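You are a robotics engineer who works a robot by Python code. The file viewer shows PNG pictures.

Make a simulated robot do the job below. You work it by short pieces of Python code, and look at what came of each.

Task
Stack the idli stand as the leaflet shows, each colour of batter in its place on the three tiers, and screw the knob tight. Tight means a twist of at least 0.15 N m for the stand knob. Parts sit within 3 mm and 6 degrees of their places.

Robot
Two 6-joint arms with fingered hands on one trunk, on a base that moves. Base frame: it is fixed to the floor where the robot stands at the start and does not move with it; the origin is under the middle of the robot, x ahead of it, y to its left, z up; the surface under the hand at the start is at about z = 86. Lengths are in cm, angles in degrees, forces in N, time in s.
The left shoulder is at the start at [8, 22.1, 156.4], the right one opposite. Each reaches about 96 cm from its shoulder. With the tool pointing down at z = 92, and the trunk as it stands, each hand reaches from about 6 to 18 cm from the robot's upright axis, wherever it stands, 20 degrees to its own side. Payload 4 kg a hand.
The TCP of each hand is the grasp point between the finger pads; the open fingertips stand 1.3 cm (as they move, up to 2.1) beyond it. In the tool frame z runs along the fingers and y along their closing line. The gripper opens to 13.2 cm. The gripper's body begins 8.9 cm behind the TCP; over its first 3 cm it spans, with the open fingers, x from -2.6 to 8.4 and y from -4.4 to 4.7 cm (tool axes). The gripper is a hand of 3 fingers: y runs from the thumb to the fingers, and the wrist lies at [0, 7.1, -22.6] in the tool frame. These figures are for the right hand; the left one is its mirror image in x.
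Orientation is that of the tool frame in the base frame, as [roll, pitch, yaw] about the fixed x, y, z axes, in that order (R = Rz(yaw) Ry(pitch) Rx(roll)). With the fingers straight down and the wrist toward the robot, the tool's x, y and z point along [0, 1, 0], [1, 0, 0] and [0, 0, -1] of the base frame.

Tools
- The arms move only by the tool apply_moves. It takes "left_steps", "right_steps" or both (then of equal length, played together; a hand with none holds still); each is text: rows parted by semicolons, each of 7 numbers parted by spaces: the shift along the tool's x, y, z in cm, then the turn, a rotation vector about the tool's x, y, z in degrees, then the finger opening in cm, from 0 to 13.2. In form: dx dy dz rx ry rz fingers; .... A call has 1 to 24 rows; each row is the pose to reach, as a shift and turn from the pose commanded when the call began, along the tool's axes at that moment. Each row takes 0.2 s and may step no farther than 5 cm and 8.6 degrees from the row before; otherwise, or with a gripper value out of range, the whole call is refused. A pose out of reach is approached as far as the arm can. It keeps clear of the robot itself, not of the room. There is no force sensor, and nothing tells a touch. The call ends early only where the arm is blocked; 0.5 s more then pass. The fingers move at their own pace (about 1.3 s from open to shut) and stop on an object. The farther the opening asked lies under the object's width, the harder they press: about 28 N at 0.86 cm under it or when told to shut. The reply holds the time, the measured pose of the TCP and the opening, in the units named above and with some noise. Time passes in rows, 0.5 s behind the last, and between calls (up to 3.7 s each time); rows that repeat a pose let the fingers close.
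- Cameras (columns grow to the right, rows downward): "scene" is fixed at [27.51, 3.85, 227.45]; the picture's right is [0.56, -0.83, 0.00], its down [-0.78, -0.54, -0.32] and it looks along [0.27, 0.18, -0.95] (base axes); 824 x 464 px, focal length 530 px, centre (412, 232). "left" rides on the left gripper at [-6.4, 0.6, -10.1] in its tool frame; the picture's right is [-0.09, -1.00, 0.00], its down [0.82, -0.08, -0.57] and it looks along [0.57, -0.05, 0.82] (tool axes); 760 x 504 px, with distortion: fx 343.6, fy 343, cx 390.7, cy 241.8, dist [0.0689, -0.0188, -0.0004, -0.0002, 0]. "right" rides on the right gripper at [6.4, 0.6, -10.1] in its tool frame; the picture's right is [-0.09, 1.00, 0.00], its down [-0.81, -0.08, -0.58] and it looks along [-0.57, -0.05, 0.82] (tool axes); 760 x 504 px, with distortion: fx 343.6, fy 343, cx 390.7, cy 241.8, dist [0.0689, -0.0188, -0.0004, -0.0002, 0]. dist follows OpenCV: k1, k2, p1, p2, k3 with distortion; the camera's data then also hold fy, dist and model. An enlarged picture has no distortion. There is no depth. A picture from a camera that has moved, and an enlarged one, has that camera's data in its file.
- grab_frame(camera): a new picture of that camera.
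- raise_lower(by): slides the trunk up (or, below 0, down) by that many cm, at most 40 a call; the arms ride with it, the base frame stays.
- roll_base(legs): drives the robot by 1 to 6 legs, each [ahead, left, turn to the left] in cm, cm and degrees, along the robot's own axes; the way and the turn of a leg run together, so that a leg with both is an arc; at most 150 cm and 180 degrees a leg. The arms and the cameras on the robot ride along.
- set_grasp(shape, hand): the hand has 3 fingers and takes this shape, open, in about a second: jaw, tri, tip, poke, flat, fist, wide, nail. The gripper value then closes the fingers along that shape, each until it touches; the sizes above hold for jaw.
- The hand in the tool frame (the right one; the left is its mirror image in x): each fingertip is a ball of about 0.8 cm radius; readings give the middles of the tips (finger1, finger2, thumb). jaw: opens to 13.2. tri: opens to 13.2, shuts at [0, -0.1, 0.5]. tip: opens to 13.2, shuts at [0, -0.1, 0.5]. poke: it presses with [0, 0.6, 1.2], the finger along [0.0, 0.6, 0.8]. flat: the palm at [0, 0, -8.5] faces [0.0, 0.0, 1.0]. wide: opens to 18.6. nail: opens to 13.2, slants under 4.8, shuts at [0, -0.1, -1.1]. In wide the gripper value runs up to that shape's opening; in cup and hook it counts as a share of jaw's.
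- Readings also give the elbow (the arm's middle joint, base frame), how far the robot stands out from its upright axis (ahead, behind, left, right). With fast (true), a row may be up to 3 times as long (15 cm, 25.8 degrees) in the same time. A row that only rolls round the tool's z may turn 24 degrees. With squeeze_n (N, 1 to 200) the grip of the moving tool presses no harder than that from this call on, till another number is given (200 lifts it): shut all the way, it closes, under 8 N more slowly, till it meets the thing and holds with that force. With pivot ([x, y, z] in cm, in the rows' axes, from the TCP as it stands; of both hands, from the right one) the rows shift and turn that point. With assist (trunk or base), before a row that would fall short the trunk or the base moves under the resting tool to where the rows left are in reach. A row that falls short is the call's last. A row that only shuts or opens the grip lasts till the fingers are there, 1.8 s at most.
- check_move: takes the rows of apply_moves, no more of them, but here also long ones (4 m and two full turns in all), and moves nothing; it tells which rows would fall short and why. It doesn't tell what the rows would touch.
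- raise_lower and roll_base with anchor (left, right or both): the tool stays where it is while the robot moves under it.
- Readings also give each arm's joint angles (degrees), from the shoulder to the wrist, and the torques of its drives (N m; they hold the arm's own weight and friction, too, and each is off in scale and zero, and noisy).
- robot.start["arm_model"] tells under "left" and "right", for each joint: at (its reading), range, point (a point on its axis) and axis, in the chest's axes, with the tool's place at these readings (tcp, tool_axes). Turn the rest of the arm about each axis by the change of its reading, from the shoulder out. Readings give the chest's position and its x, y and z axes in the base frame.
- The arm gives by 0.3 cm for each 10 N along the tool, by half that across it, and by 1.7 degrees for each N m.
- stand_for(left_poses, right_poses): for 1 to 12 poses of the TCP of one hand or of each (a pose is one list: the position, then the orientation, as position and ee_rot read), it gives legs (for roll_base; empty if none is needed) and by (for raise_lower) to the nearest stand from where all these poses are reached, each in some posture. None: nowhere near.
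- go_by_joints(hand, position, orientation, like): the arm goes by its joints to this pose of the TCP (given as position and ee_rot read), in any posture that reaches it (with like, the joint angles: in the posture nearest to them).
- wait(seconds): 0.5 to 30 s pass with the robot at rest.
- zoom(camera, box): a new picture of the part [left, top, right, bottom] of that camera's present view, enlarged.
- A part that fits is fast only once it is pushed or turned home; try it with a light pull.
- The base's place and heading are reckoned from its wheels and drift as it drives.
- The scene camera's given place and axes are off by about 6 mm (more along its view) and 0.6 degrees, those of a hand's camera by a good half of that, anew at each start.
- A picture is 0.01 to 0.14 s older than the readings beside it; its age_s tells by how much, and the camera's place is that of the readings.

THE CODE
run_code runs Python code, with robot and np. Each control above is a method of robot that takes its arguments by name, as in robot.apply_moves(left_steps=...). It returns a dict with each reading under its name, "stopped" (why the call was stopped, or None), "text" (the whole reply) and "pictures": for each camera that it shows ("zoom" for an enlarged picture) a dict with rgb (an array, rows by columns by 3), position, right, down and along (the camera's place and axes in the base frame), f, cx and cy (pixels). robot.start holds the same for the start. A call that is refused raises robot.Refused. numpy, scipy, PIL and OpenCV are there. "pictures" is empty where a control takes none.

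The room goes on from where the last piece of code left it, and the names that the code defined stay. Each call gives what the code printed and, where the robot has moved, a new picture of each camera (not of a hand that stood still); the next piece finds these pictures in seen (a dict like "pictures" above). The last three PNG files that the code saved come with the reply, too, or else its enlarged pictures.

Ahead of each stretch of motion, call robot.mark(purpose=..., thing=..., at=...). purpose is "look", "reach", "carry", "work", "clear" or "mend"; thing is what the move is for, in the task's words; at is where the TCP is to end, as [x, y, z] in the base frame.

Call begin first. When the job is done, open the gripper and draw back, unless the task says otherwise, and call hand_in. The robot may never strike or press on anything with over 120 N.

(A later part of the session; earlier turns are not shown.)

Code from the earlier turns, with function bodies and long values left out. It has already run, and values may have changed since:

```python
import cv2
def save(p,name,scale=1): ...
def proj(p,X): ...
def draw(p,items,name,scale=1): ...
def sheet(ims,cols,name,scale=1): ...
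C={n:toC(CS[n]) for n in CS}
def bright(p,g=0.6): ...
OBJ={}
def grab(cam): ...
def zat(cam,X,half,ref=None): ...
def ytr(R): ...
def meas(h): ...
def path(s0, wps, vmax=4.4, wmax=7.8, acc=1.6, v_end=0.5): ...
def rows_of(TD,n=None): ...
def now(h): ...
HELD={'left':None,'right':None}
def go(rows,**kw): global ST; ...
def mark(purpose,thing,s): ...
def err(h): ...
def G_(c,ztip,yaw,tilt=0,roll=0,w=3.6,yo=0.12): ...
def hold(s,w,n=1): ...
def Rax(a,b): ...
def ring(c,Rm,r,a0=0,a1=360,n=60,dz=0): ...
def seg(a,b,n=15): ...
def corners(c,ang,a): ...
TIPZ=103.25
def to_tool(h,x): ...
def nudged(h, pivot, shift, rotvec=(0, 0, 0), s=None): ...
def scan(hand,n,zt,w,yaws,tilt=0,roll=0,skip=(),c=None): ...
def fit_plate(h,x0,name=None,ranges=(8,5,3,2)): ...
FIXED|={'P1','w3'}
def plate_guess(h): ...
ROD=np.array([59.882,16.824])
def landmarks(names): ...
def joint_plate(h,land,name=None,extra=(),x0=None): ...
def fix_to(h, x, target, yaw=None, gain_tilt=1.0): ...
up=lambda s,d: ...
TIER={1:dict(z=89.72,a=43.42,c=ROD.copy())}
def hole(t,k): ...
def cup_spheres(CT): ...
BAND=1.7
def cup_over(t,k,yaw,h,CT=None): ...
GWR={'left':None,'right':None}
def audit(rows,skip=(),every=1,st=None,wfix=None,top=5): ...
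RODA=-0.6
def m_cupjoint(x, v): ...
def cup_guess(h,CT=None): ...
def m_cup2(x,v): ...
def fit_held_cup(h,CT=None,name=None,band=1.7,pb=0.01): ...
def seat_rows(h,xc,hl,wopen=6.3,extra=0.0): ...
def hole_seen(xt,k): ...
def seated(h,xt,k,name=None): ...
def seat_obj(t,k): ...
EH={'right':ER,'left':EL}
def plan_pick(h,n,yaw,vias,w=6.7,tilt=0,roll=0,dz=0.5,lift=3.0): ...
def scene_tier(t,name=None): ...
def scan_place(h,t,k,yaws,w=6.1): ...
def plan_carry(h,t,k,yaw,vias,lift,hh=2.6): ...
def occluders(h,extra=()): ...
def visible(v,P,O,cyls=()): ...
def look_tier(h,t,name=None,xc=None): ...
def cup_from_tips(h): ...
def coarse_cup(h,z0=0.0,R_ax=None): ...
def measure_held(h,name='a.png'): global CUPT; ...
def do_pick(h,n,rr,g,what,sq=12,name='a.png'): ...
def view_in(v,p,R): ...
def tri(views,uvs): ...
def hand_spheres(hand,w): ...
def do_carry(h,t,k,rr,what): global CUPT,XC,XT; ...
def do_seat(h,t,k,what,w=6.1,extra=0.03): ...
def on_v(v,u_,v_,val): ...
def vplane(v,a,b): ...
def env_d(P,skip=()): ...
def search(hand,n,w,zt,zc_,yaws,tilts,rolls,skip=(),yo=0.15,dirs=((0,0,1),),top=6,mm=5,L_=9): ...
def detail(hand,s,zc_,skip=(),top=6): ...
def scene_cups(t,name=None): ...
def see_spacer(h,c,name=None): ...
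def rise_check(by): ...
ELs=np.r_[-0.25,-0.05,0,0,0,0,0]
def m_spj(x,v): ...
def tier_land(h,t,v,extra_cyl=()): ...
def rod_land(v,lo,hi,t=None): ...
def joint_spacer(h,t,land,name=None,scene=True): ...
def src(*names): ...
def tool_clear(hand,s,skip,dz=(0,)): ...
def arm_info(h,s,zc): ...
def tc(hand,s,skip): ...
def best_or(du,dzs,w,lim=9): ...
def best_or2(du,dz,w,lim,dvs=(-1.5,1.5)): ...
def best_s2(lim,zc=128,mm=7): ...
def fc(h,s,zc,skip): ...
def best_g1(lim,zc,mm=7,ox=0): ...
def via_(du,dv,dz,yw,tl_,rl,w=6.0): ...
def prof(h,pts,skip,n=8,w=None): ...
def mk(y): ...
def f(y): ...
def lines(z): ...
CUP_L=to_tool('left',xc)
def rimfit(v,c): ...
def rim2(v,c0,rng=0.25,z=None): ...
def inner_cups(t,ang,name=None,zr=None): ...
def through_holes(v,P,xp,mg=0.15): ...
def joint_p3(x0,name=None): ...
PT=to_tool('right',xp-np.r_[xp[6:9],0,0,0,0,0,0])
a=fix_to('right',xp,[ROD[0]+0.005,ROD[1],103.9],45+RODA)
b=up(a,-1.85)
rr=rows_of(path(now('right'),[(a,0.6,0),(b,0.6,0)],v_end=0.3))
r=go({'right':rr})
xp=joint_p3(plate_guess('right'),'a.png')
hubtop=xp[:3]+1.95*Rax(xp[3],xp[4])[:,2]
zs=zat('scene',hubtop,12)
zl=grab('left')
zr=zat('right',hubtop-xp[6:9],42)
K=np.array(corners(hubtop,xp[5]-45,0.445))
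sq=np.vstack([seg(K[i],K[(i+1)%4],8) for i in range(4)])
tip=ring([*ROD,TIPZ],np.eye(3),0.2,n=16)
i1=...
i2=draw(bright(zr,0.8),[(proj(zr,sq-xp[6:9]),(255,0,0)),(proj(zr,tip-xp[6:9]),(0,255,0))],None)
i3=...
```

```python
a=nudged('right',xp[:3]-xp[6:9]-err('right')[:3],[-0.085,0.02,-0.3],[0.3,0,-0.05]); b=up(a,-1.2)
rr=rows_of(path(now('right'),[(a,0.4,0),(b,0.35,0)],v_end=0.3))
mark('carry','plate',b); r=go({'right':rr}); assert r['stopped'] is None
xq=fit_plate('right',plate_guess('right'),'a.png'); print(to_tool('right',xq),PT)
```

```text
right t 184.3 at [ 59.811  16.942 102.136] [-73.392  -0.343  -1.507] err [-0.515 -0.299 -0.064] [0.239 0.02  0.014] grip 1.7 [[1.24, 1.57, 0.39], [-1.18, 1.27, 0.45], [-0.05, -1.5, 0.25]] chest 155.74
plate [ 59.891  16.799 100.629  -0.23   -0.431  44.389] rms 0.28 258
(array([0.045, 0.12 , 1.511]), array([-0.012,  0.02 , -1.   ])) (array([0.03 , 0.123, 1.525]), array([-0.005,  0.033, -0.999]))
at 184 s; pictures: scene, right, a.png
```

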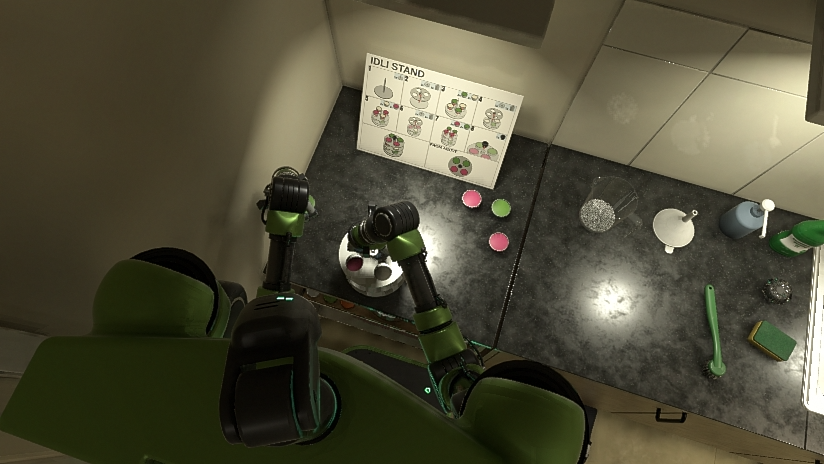

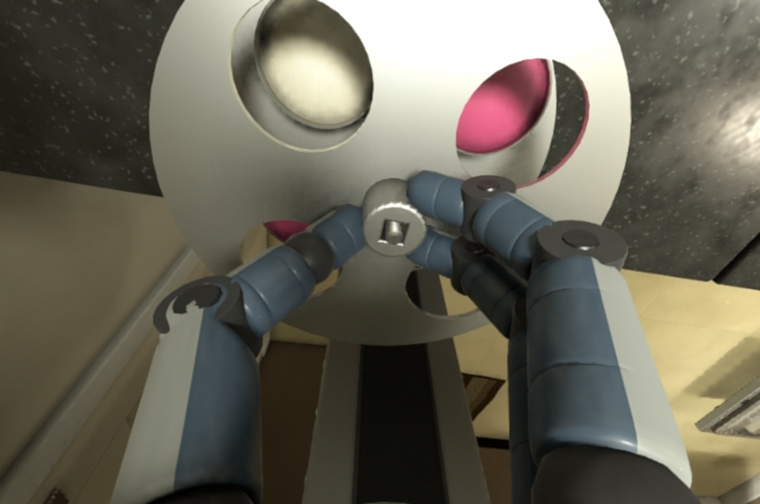

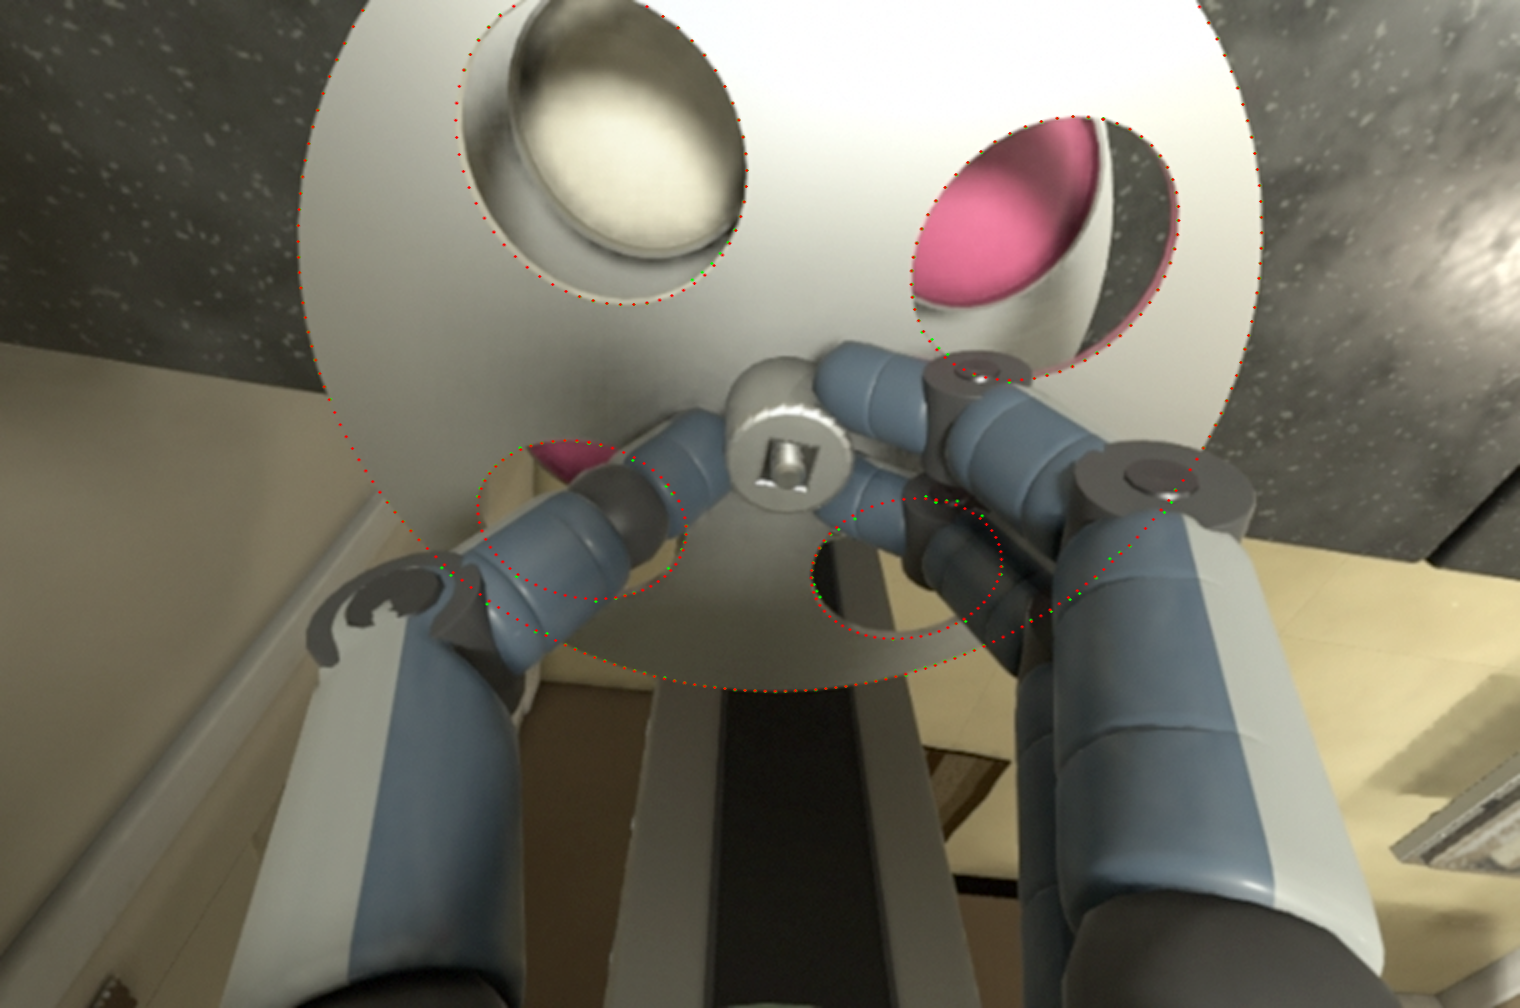

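```python
b=up(now('right'),-1.02); rr=rows_of(path(now('right'),[(b,0.5,0)],v_end=0.3)); rr=np.vstack([rr,hold(b,4.2)])
mark('carry','plate',b); r=go({'right':rr}); assert r['stopped'] is None
HELD['right']=None; GWR['right']=None
xq=fit_plate('right',[*ROD,99.68,0,0,44.4],'a.png')
TIER[3]=dict(z=99.68,a=44.4,c=np.array(ROD)); TIER[3]['x']=np.r_[ROD,99.68,0,0,44.4]
OBJ['tier3']=[(np.array([*ROD,0]),8.7,99.44,99.68),(np.array([*ROD,0]),1.2,99.68,101.65)]
OBJ['hub3']=[(np.array([*ROD,0]),1.15,99.68,101.65)]
CUPT=CUP_L
for k in 'AB': print('left',k); scan_place('left',3,k,[-175,-165,-155,-145,-135,-125,-115],w=6.1)
CUPT=(np.array([0.15,0.05,0.05]),np.array([0.01,0.01,-1.]))
seat_obj(3,'B'); print('right A with B in'); scan_place('right',3,'A',[-90,-80,-70,-62,-55,-48]); OBJ.pop('c3B')
seat_obj(3,'A'); print('right B with A in'); scan_place('right',3,'B',[-125,-120,-115,-110,-70,-60,-50]); OBJ.pop('c3A')
for n in ('g2','p1','p2'): print(n); scan('right',n,C[n][2]-0.5,6.7,[-145,-135,-125,-115,-105,-95])
```

```text
right t 186.2 at [ 59.7    17.016 101.23 ] [-73.494  -0.383  -1.553] err [-0.625 -0.225  0.05 ] [ 0.184  0.045 -0.088] grip 4.22 [[1.16, 2.87, 0.51], [-1.2, 2.97, 0.45], [0.01, -2.94, 0.38]] chest 155.74
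plate [59.768 16.873 99.783 -0.31  -0.231 44.175] rms 0.22 239
left A
-175 (12, [(0.34, 'hub3', 'tip'), (0.94, 'rod', 'tip')]) 12
-165 (25, [(-0.28, 'hub3', 'tip'), (0.37, 'rod', 'tip')]) 22
-155 (26, [(-0.69, 'hub3', 'tip'), (-0.1, 'rod', 'finger')]) 23
-145 (27, [(-0.67, 'hub3', 'tip'), (-0.32, 'rod', 'finger')]) 24
-135 (29, [(-0.23, 'hub3', 'tip'), (0.13, 'rod', 'finger')]) 25
-125 (24, [(-0.65, 'hub3', 'tip'), (-0.19, 'rod', 'finger')]) 20
-115 (17, [(-0.83, 'hub3', 'tip'), (-0.49, 'rod', 'finger')]) 14
left B
-175 (27, [(0.8, 'hub3', 'tip'), (1.37, 'rod', 'tip')]) 25
-165 (30, [(1.54, 'hub3', 'tip'), (2.1, 'rod', 'tip')]) 26
-155 (31, [(2.26, 'hub3', 'tip'), (2.81, 'rod', 'tip')]) 27
-145 (30, [(2.94, 'hub3', 'tip'), (3.5, 'rod', 'tip')]) 26
-135 (23, [(3.59, 'hub3', 'tip'), (3.83, 'c2B', 'tip')]) 20
-125 (16, [(3.83, 'c2B', 'tip'), (3.93, 'hub3', 'tip')]) 13
-115 (10, [(3.29, 'hub3', 'tip'), (3.83, 'c2B', 'tip')]) 7
right A with B in
-90 (38, [(0.26, 'c3B', 'tip'), (0.46, 'hub3', 'tip')]) 34
-80 (33, [(-0.04, 'c3B', 'tip'), (1.18, 'hub3', 'tip')]) 29
-70 (27, [(-0.13, 'c3B', 'tip'), (1.88, 'hub3', 'tip')]) 24
-62 (23, [(-0.01, 'c3B', 'tip'), (2.44, 'hub3', 'tip')]) 19
-55 (19, [(0.23, 'c3B', 'tip'), (2.92, 'hub3', 'tip')]) 15
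-48 (15, [(0.57, 'c3B', 'tip'), (3.38, 'hub3', 'tip')]) 12
right B with A in
-125 (9, [(1.13, 'c3A', 'tip'), (3.89, 'c2B', 'tip')]) 8
-120 (15, [(0.83, 'c3A', 'tip'), (3.59, 'hub3', 'tip')]) 14
-115 (21, [(0.57, 'c3A', 'tip'), (3.27, 'hub3', 'tip')]) 19
-110 (26, [(0.34, 'c3A', 'tip'), (2.95, 'hub3', 'tip')]) 25
-70 (21, [(0.2, 'hub3', 'tip'), (0.59, 'c3A', 'tip')]) 18
-60 (15, [(-0.39, 'hub3', 'tip'), (0.13, 'rod', 'finger')]) 12
-50 (9, [(-0.72, 'hub3', 'tip'), (-0.38, 'rod', 'finger')]) 6
g2
-145 26 [(2.28, 'p2', 'tip'), (2.47, 'leaflet', 'tip')]
-135 23 [(2.57, 'p2', 'tip'), (2.73, 'p1', 'tip')]
-125 19 [(2.02, 'p1', 'tip'), (3.04, 'p2', 'tip')]
-115 15 [(1.41, 'p1', 'tip'), (3.64, 'p2', 'tip')]
-105 11 [(0.96, 'p1', 'tip'), (4.34, 'p2', 'tip')]
-95 6 [(0.73, 'p1', 'tip'), (5.01, 'leaflet', 'tip')]
p1
-145 22 [(2.16, 'leaflet', 'tip'), (2.32, 'g2', 'tip')]
-135 19 [(1.68, 'g2', 'tip'), (2.58, 'leaflet', 'tip')]
-125 16 [(1.18, 'g2', 'tip'), (3.07, 'leaflet', 'tip')]
-115 13 [(0.86, 'g2', 'tip'), (3.63, 'leaflet', 'tip')]
-105 8 [(0.78, 'g2', 'tip'), (3.98, 'leaflet', 'cam')]
-95 4 [(0.96, 'g2', 'tip'), (3.73, 'leaflet', 'cam')]
p2
-145 38 [(2.76, 'g2', 'tip'), (6.64, 'p1', 'finger')]
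-135 48 [(3.33, 'g2', 'tip'), (6.51, 'p1', 'finger')]
-125 49 [(4.01, 'g2', 'tip'), (6.58, 'p1', 'finger')]
-115 43 [(4.76, 'g2', 'tip'), (6.85, 'p1', 'finger')]
-105 36 [(5.53, 'g2', 'tip'), (7.29, 'p1', 'finger')]
-95 31 [(6.29, 'g2', 'tip'), (7.88, 'p1', 'tip')]
at 186 s; pictures: scene, right, a.png
```

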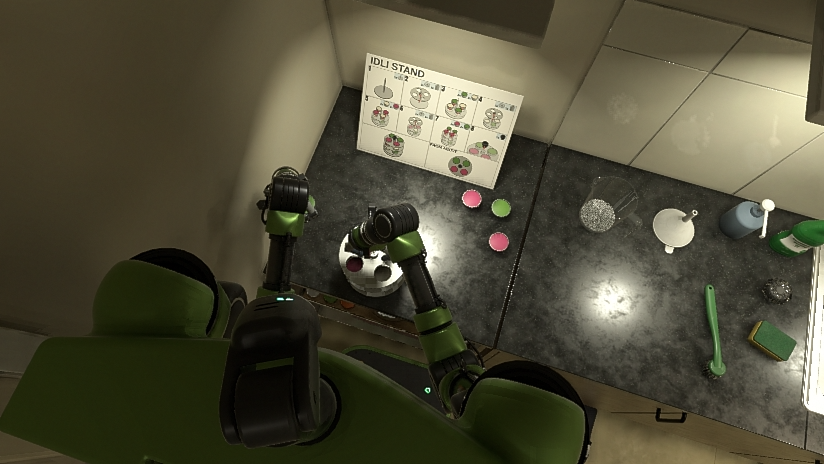

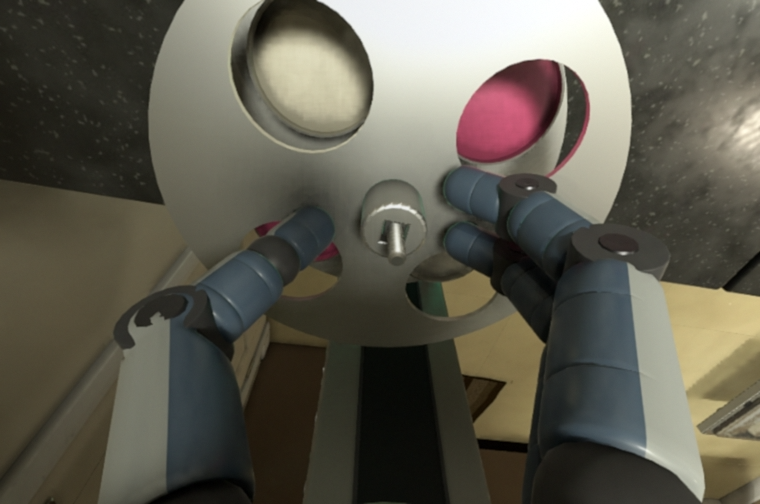

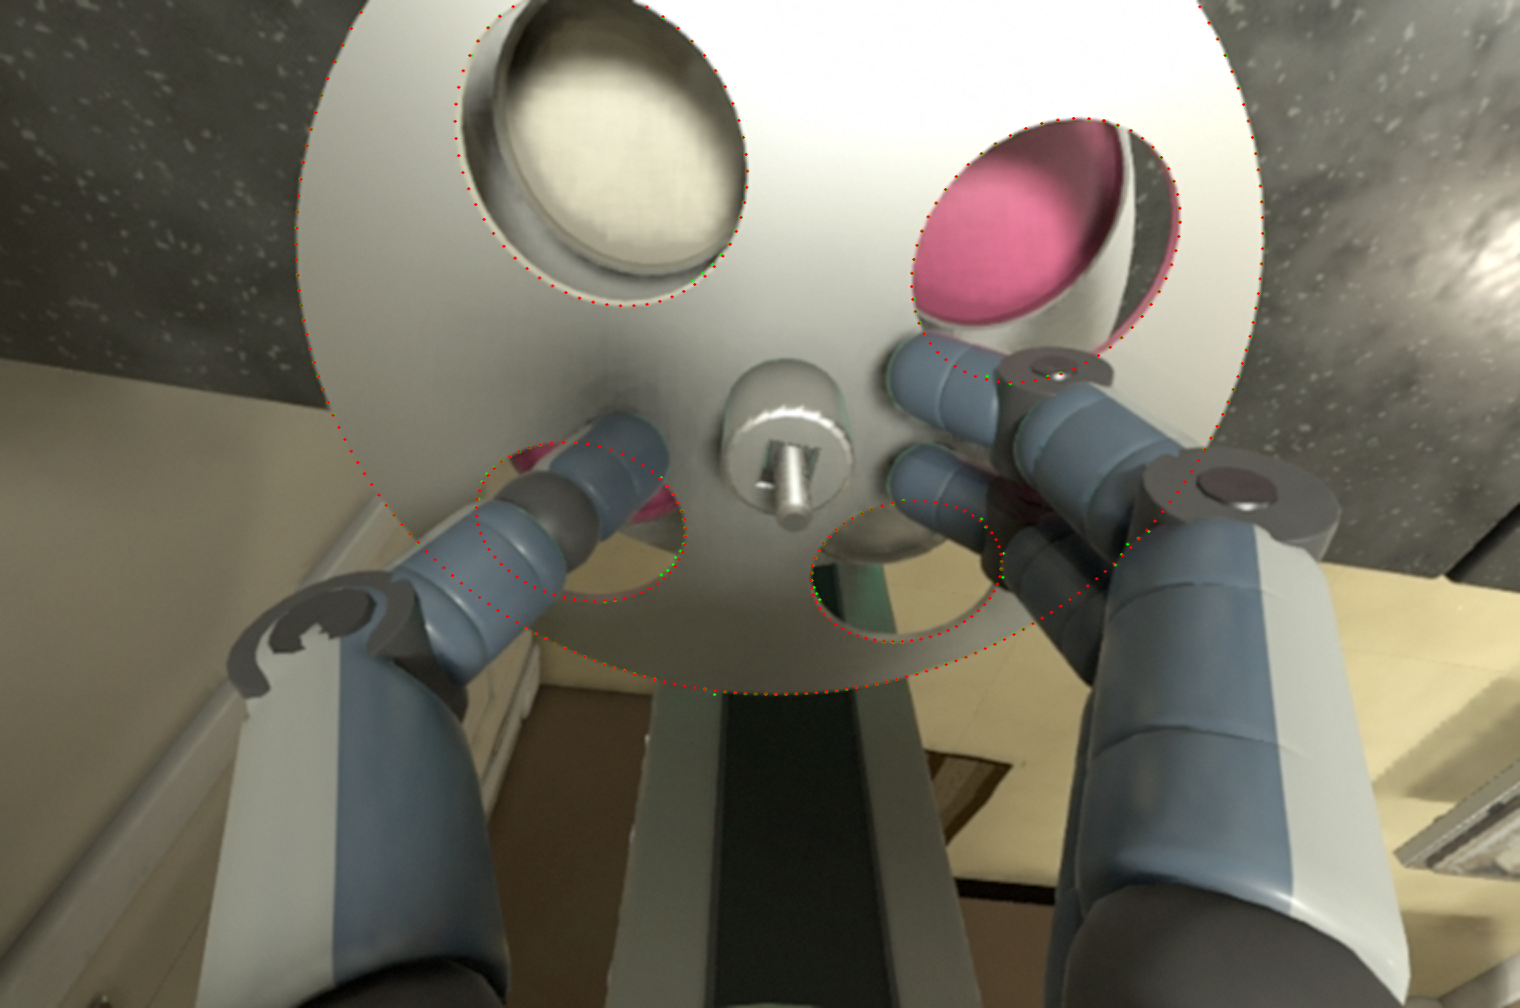

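```python
g=G_(C['g2'],C['g2'][2]-0.5,-124,0,0,6.7,0.12)-EH['right']
wps=[(now('right')+[2.2,0.6,3.0,0,0,0,0],2.4,1.5),(np.array([73,7,102.5,-97,0,0,6.0]),4.4,5),(up(g,4.2),4.4,2.5),(g,1.6,0)]
rr=rows_of(path(now('right'),wps)); audit({'right':rr+np.r_[EH['right'][:6],0]},skip=('table',),top=6); rr=np.vstack([rr,hold(g,0)])
do_pick('right','g2',rr,g,'green batter cup')
TIER[3]['x']=scene_tier(3,'b.png')
rr=plan_carry('right',3,'A',-76,[[74,9,105.5,-96,0,0,0]],6); print(rr[:,:4])
```

```text
right 14 rows; joint margin (18.7, 13, array([  1.,  27.,   0.,  49.,  39., -59., 108.])) max step 8.0 
    [(0.75, 'g2', 'tip', 13), (0.89, 'tier3', 'tip', 0), (0.94, 'hub3', 'tip', 0), (1.54, 'rod', 'tip', 0), (1.95, 'p1', 'tip', 13), (2.17, 'sp3', 'tip', 0)]
right t 190.7 at [ 86.443 -10.75   89.457] [-123.89    -0.153   -0.   ] err [-0.607 -0.269 -0.051] [0.086 0.127 0.11 ] grip 4.55 [[1.23, 3.16, 0.51], [-1.22, 3.03, 0.55], [-0.02, -3.1, 0.4]] chest 155.74
held cup [ 86.495 -10.868  89.433   0.655  -0.115   1.666] rms 0.29 152 in tool (array([0.109, 0.069, 0.024]), array([ 0.002,  0.011, -1.   ]))
scene tier [59.871 16.834 99.68   0.05  -0.094 44.168] rms 0.23 436
right 16 rows; joint margin (20.5, 0, array([  1.,  27.,   0.,  51.,  38., -60., 109.])) max step 7.0 
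    [(1.15, 'tier3', 'held', 15), (2.39, 'hub3', 'held', 15), (2.63, 'p1', 'tip', 0), (2.86, 'rod', 'tip', 15), (3.25, 'sp3', 'held', 15), (3.91, 'leaflet', 'held', 0)]
[[  87.049  -10.482   90.732 -124.   ]
 [  87.046  -10.476   92.797 -123.992]
 [  86.621   -9.842   95.168 -123.08 ]
 [  85.088   -7.553   97.01  -119.791]
 [  83.221   -4.766   98.439 -115.786]
 [  81.354   -1.979   99.869 -111.78 ]
 [  79.488    0.807  101.298 -107.775]
 [  77.621    3.594  102.727 -103.77 ]
 [  75.752    6.381  104.148  -99.761]
 [  73.782    9.129  105.149  -95.615]
 [  71.719   11.753  105.531  -91.382]
 [  69.638   14.268  105.567  -87.169]
 [  67.558   16.78   105.6    -82.956]
 [  65.573   19.178  105.627  -78.936]
 [  64.304   20.711  105.016  -76.367]
 [  64.123   20.929  104.053  -76.   ]]
at 191 s; pictures: scene, right, a.png, b.png
```

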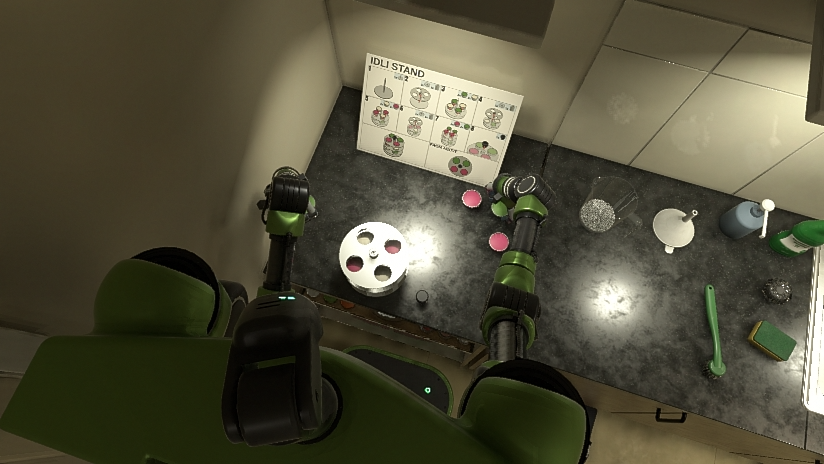

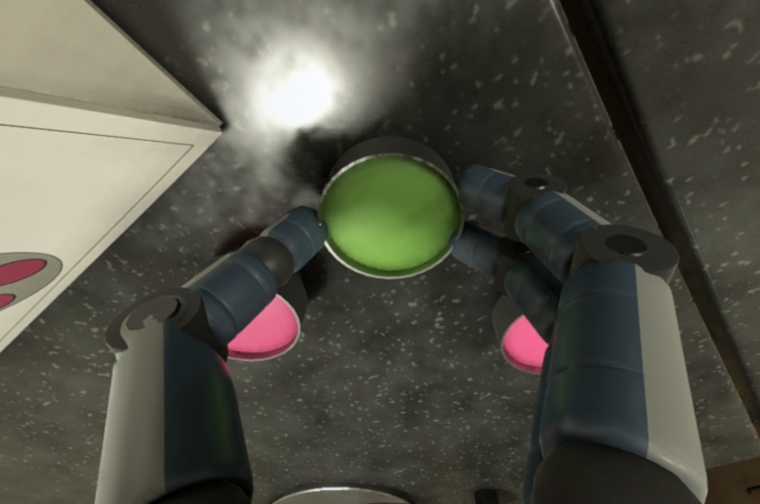

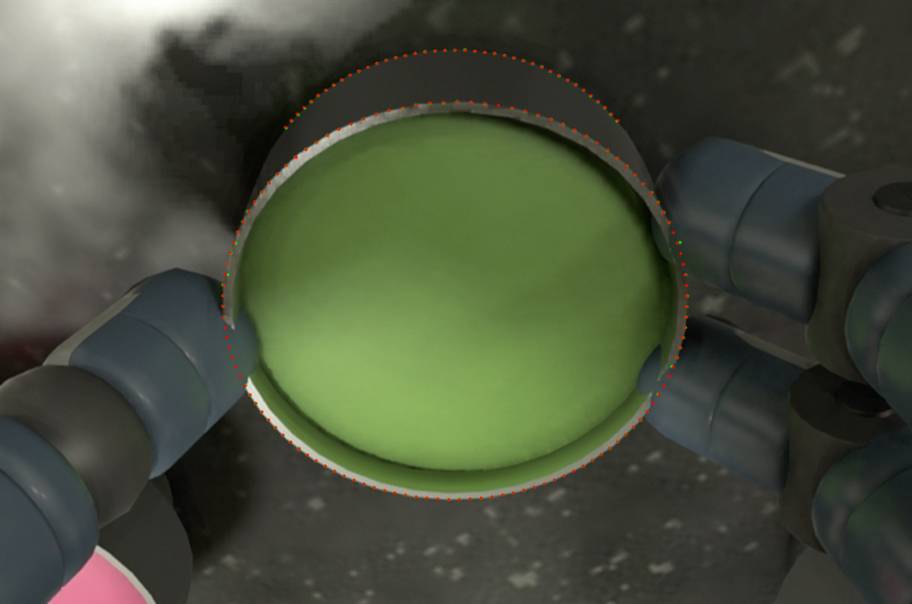

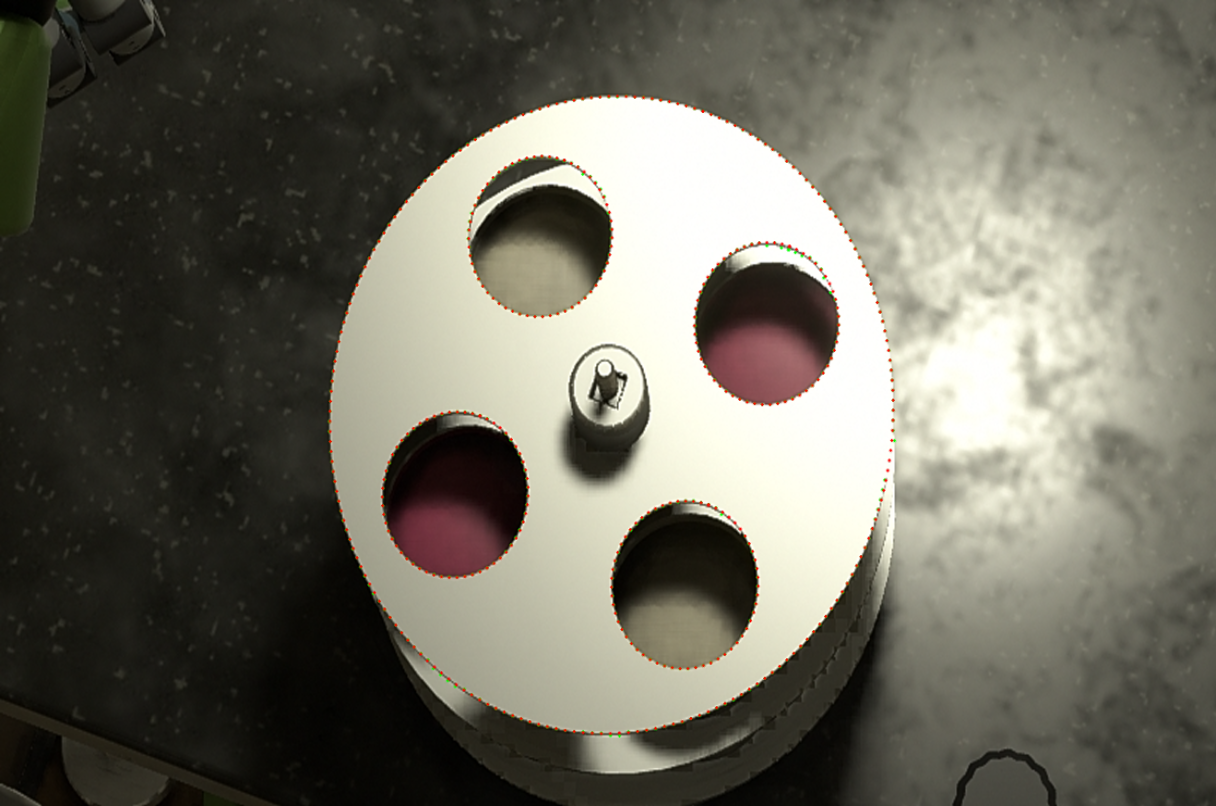

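```python
do_carry('right',3,'A',rr,'green batter cup')
```

```text
right t 194.5 at [ 63.458  20.692 103.75 ] [-76.024   0.3    -0.692] err [-0.665 -0.237 -0.303] [-0.037 -0.199 -0.025] grip 4.52 [[1.2, 3.15, 0.58], [-1.22, 3.03, 0.55], [-0.02, -3.1, 0.4]] chest 155.8
held cup [ 63.582  20.637 103.709   0.109   0.428   1.693] rms 0.44 140 in tool (array([0.107, 0.083, 0.043]), array([ 0.012,  0.016, -1.   ]))
tier [59.845 16.756 99.566 -0.075 -0.125 44.312] shift [-0.026 -0.077 -0.114] sd [0.008 0.011 0.015]
hole - band bottom [ 0.065 -0.185 -2.44 ]
at 194 s; pictures: scene, right, a.png, b.png
```

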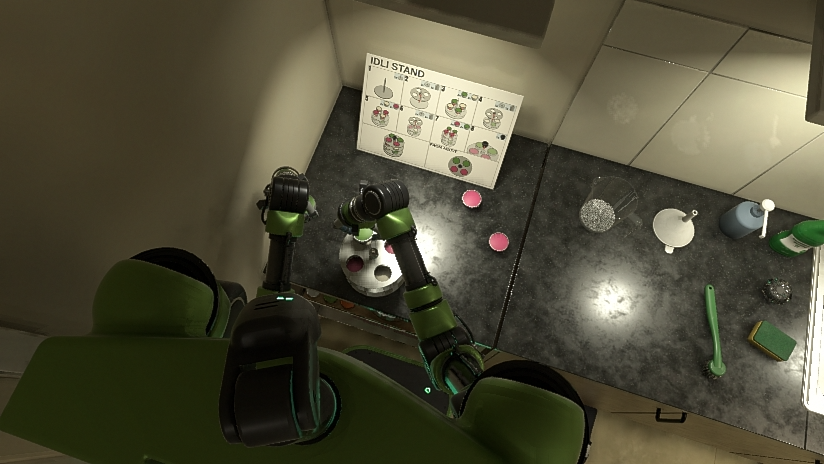

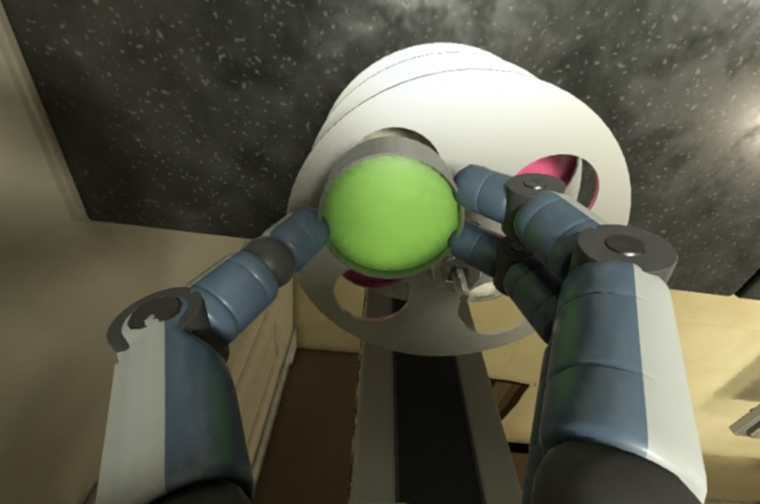

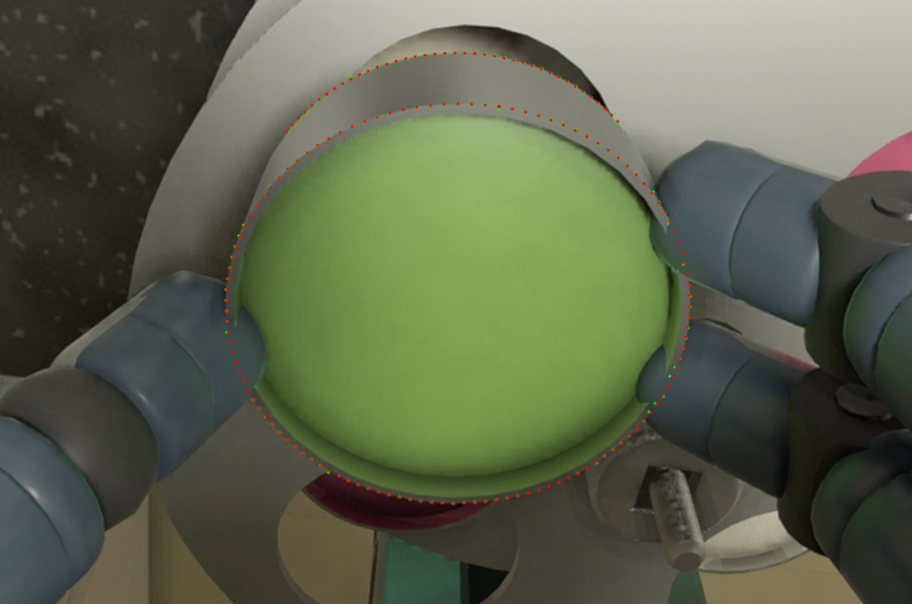

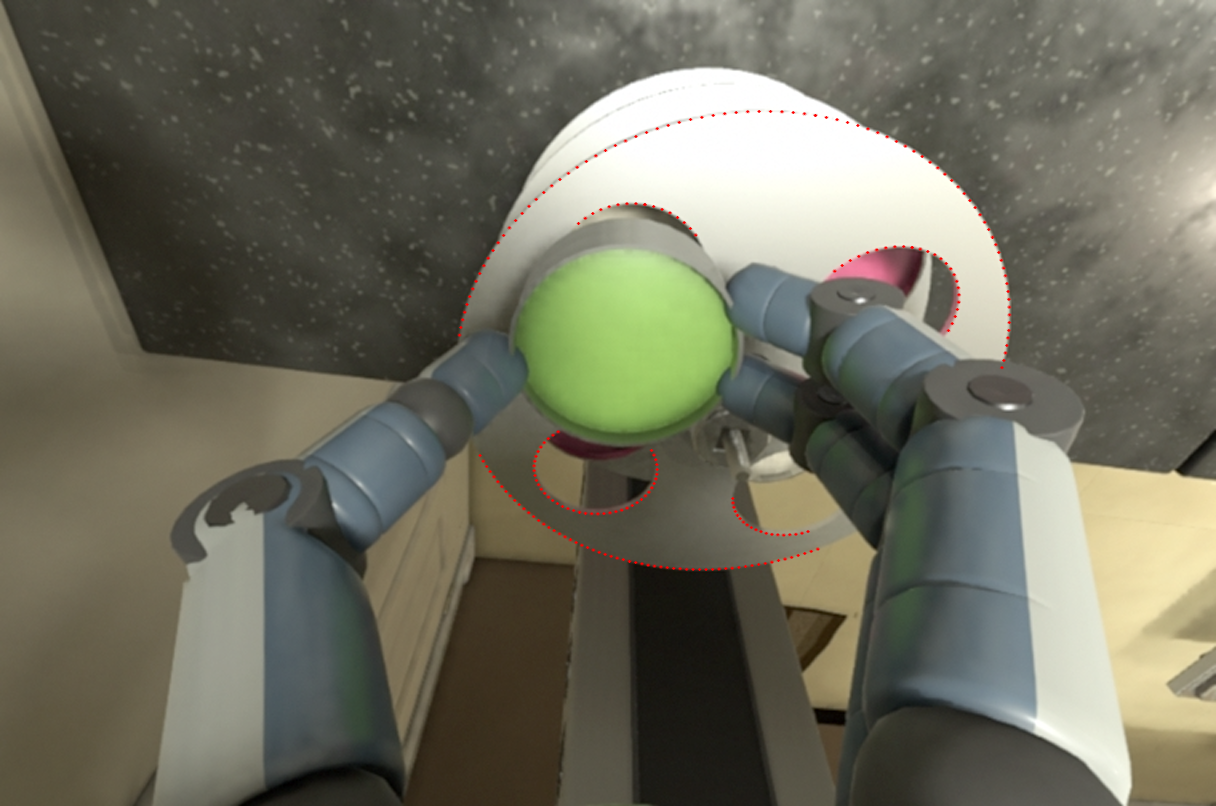

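```python
do_seat('right',3,'A','green batter cup',extra=0.14)
xc=fit_held_cup('left',CT=CUP_L); CUP_L=to_tool('left',xc); HELD['left']=cup_spheres(CUP_L)
g=G_(C['p2'],C['p2'][2]-0.5,-108,0,0,6.7,0.12)-EH['right']
wps=[(up(now('right'),3.2),2.2,1.5),(np.array([71.5,9,104,-90,0,0,6.7]),4.4,5),(up(g,4.2),4.4,2.5),(g,1.6,0)]
rR=rows_of(path(now('right'),wps))
hovB=cup_over(3,'B',-138,2.6,CUP_L)-ELs
v1=hovB.copy(); v1[:3]=[67.5,24,106.3]; v1[3]=-136
rL=rows_of(path(now('left'),[(v1,3.4,4),(up(hovB,1.7),3.2,2.5),(hovB,1.5,0)],acc=1.2)); print(len(rR),len(rL))
for d in (3,5):
    L_=np.vstack([np.tile(now('left'),(d,1)),rL]); n=max(len(L_),len(rR))
    L_=np.vstack([L_,np.tile(L_[-1],(n-len(L_),1))]); R_=np.vstack([rR,np.tile(rR[-1],(n-len(rR),1))])
    audit({'left':L_,'right':R_+np.r_[EH['right'][:6],0]},skip=('table',),top=6)
```

```text
right t 196.3 at [ 63.407  20.596 101.224] [-76.153   0.801  -0.786] err [-0.768 -0.152 -0.248] [ 0.102 -0.28  -0.153] grip 6.01 [[1.19, 3.84, 0.62], [-1.23, 3.85, 0.47], [-0.01, -3.88, 0.46]] chest 155.8
tier [59.745 16.74  99.614 -2.248  2.435 44.179] shift [-0.126 -0.093 -0.066] sd [0.008 0.013 0.012]
cup - seat [-0.032  0.092  0.043] tilt [-0.15   0.644] rms 0.41 158
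held cup [ 65.713  36.88  104.699  -0.733  -0.443   1.657] rms 0.26 151 in tool (array([0.122, 0.075, 0.1  ]), array([ 0.076, -0.012, -0.997]))
13 10
left 13 rows; joint margin (19.8, 11, array([ -34.,   -5.,    0.,  118.,  -38.,  -95., -112.])) max step 6.0 
    [(1.1, 'tier3', 'held', 12), (1.34, 'c3A', 'held', 9), (1.91, 'hub3', 'held', 12), (2.31, 'rod', 'tip', 9), (2.52, 'wallL', 'cam', 0), (2.79, 'sp3', 'held', 12)]
right 13 rows; joint margin (25.1, 3, array([-28.,  11.,   0.,  97.,  35., -90., 120.])) max step 5.0 
    [(0.64, 'c3A', 'tip', 0), (0.75, 'p2', 'tip', 12), (1.65, 'tier3', 'tip', 0), (1.7, 'hub3', 'tip', 0), (2.37, 'rod', 'tip', 0), (7.08, 'c2B', 'tip', 3)]
left 15 rows; joint margin (19.8, 13, array([ -34.,   -5.,    0.,  118.,  -38.,  -95., -112.])) max step 6.0 
    [(1.1, 'tier3', 'held', 14), (1.34, 'c3A', 'held', 11), (1.91, 'hub3', 'held', 14), (2.31, 'rod', 'tip', 11), (2.52, 'wallL', 'cam', 0), (2.79, 'sp3', 'held', 14)]
right 15 rows; joint margin (25.1, 3, array([-28.,  11.,   0.,  97.,  35., -90., 120.])) max step 5.0 
    [(0.64, 'c3A', 'tip', 0), (0.75, 'p2', 'tip', 12), (1.65, 'tier3', 'tip', 0), (1.7, 'hub3', 'tip', 0), (2.37, 'rod', 'tip', 0), (7.08, 'c2B', 'tip', 3)]
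at 196 s; pictures: scene, right, c.png
```

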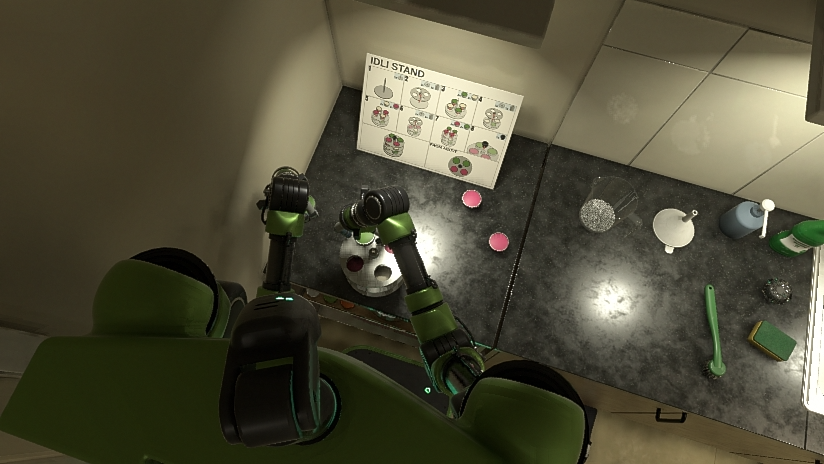

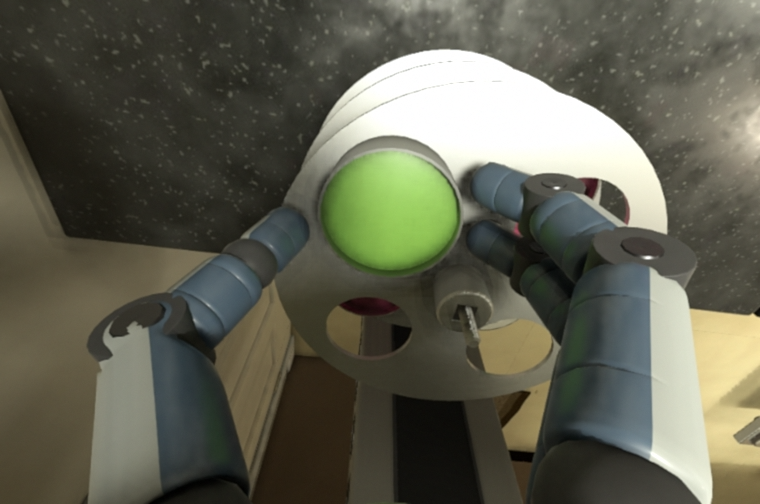

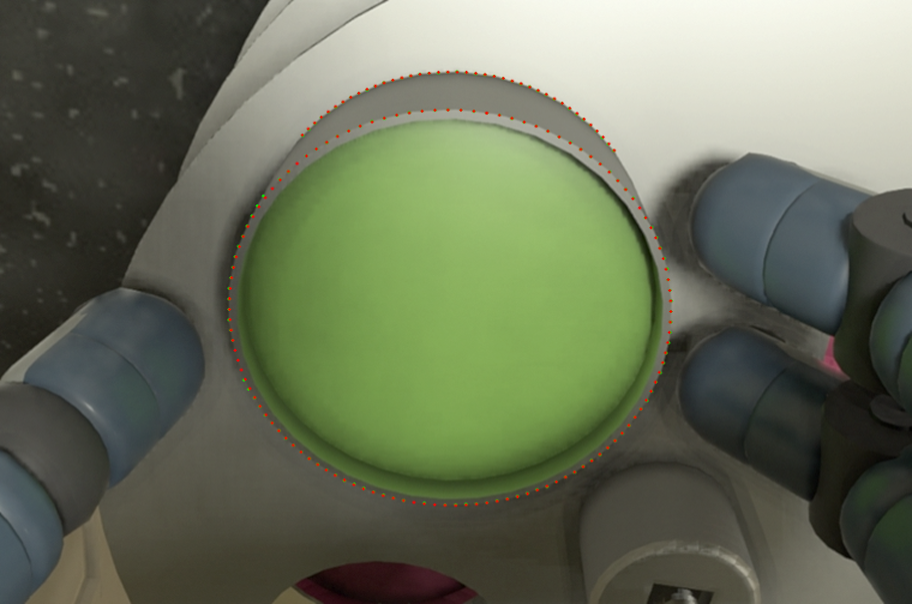

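```python
TIER[3]['x']=np.r_[ROD[0]-0.01,ROD[1],99.71,-2.2,2.3,44.2]
d=4; L_=np.vstack([np.tile(now('left'),(d,1)),rL]); n=max(len(L_),len(rR))
L_=np.vstack([L_,np.tile(L_[-1],(n-len(L_),1))]); R_=np.vstack([rR,hold(g,0,n-len(rR))]); print(n)
mark('reach','pink batter cup',g); r=go({'left':L_[:len(rR)+1],'right':R_[:len(rR)+1]},squeeze_n=12); assert r['stopped'] is None
OBJ.pop('p2'); FIXED.add('p2'); measure_held('right','c.png'); CUP_R=CUPT
try: TIER[3]['x']=scene_tier(3)
except Exception as e: print(e)
CUPT=CUP_L; XC=fit_held_cup('left',name='a.png'); XT=look_tier('left',3,'b.png',XC); bb=XC[:3]-BAND*Rax(XC[3],XC[4])[:,2]; print('hole - band bottom',hole_seen(XT,'B')-bb)
```

```text
14
left t 200.5 at [ 63.586  12.94  104.068] [-137.85     4.317    0.664] err [-0.219 -0.296 -0.003] [0.039 0.055 0.149] grip 4.56 [[-1.19, 2.98, 0.55], [1.16, 3.04, 0.55], [0.02, -3.06, 0.38]] chest 155.86
right t 200.5 at [ 76.732 -12.348  89.201] [-107.881   -0.099   -0.007] err [-0.427  0.111 -0.307] [0.024 0.096 0.119] grip 4.63 [[1.22, 3.19, 0.55], [-1.25, 3.14, 0.54], [0.0, -3.19, 0.45]] chest 155.86
held cup [ 76.678 -12.441  89.408   1.123   1.887   1.846] rms 0.33 126 in tool (array([-0.023,  0.105, -0.207]), array([ 0.036,  0.009, -0.999]))
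scene tier [59.876 16.817 99.68  -2.181  2.262 44.489] rms 0.27 201
held cup [ 63.649  12.8   103.973   0.386   0.504   1.688] rms 0.34 144 in tool (array([0.139, 0.049, 0.106]), array([ 0.086, -0.014, -0.996]))
tier [59.926 16.751 99.797 -2.391  2.317 44.069] shift [ 0.051 -0.066  0.117] sd [0.015 0.017 0.033]
hole - band bottom [-0.025  0.136 -2.466]
at 200 s; pictures: scene, right, left, c.png, a.png, b.png
```

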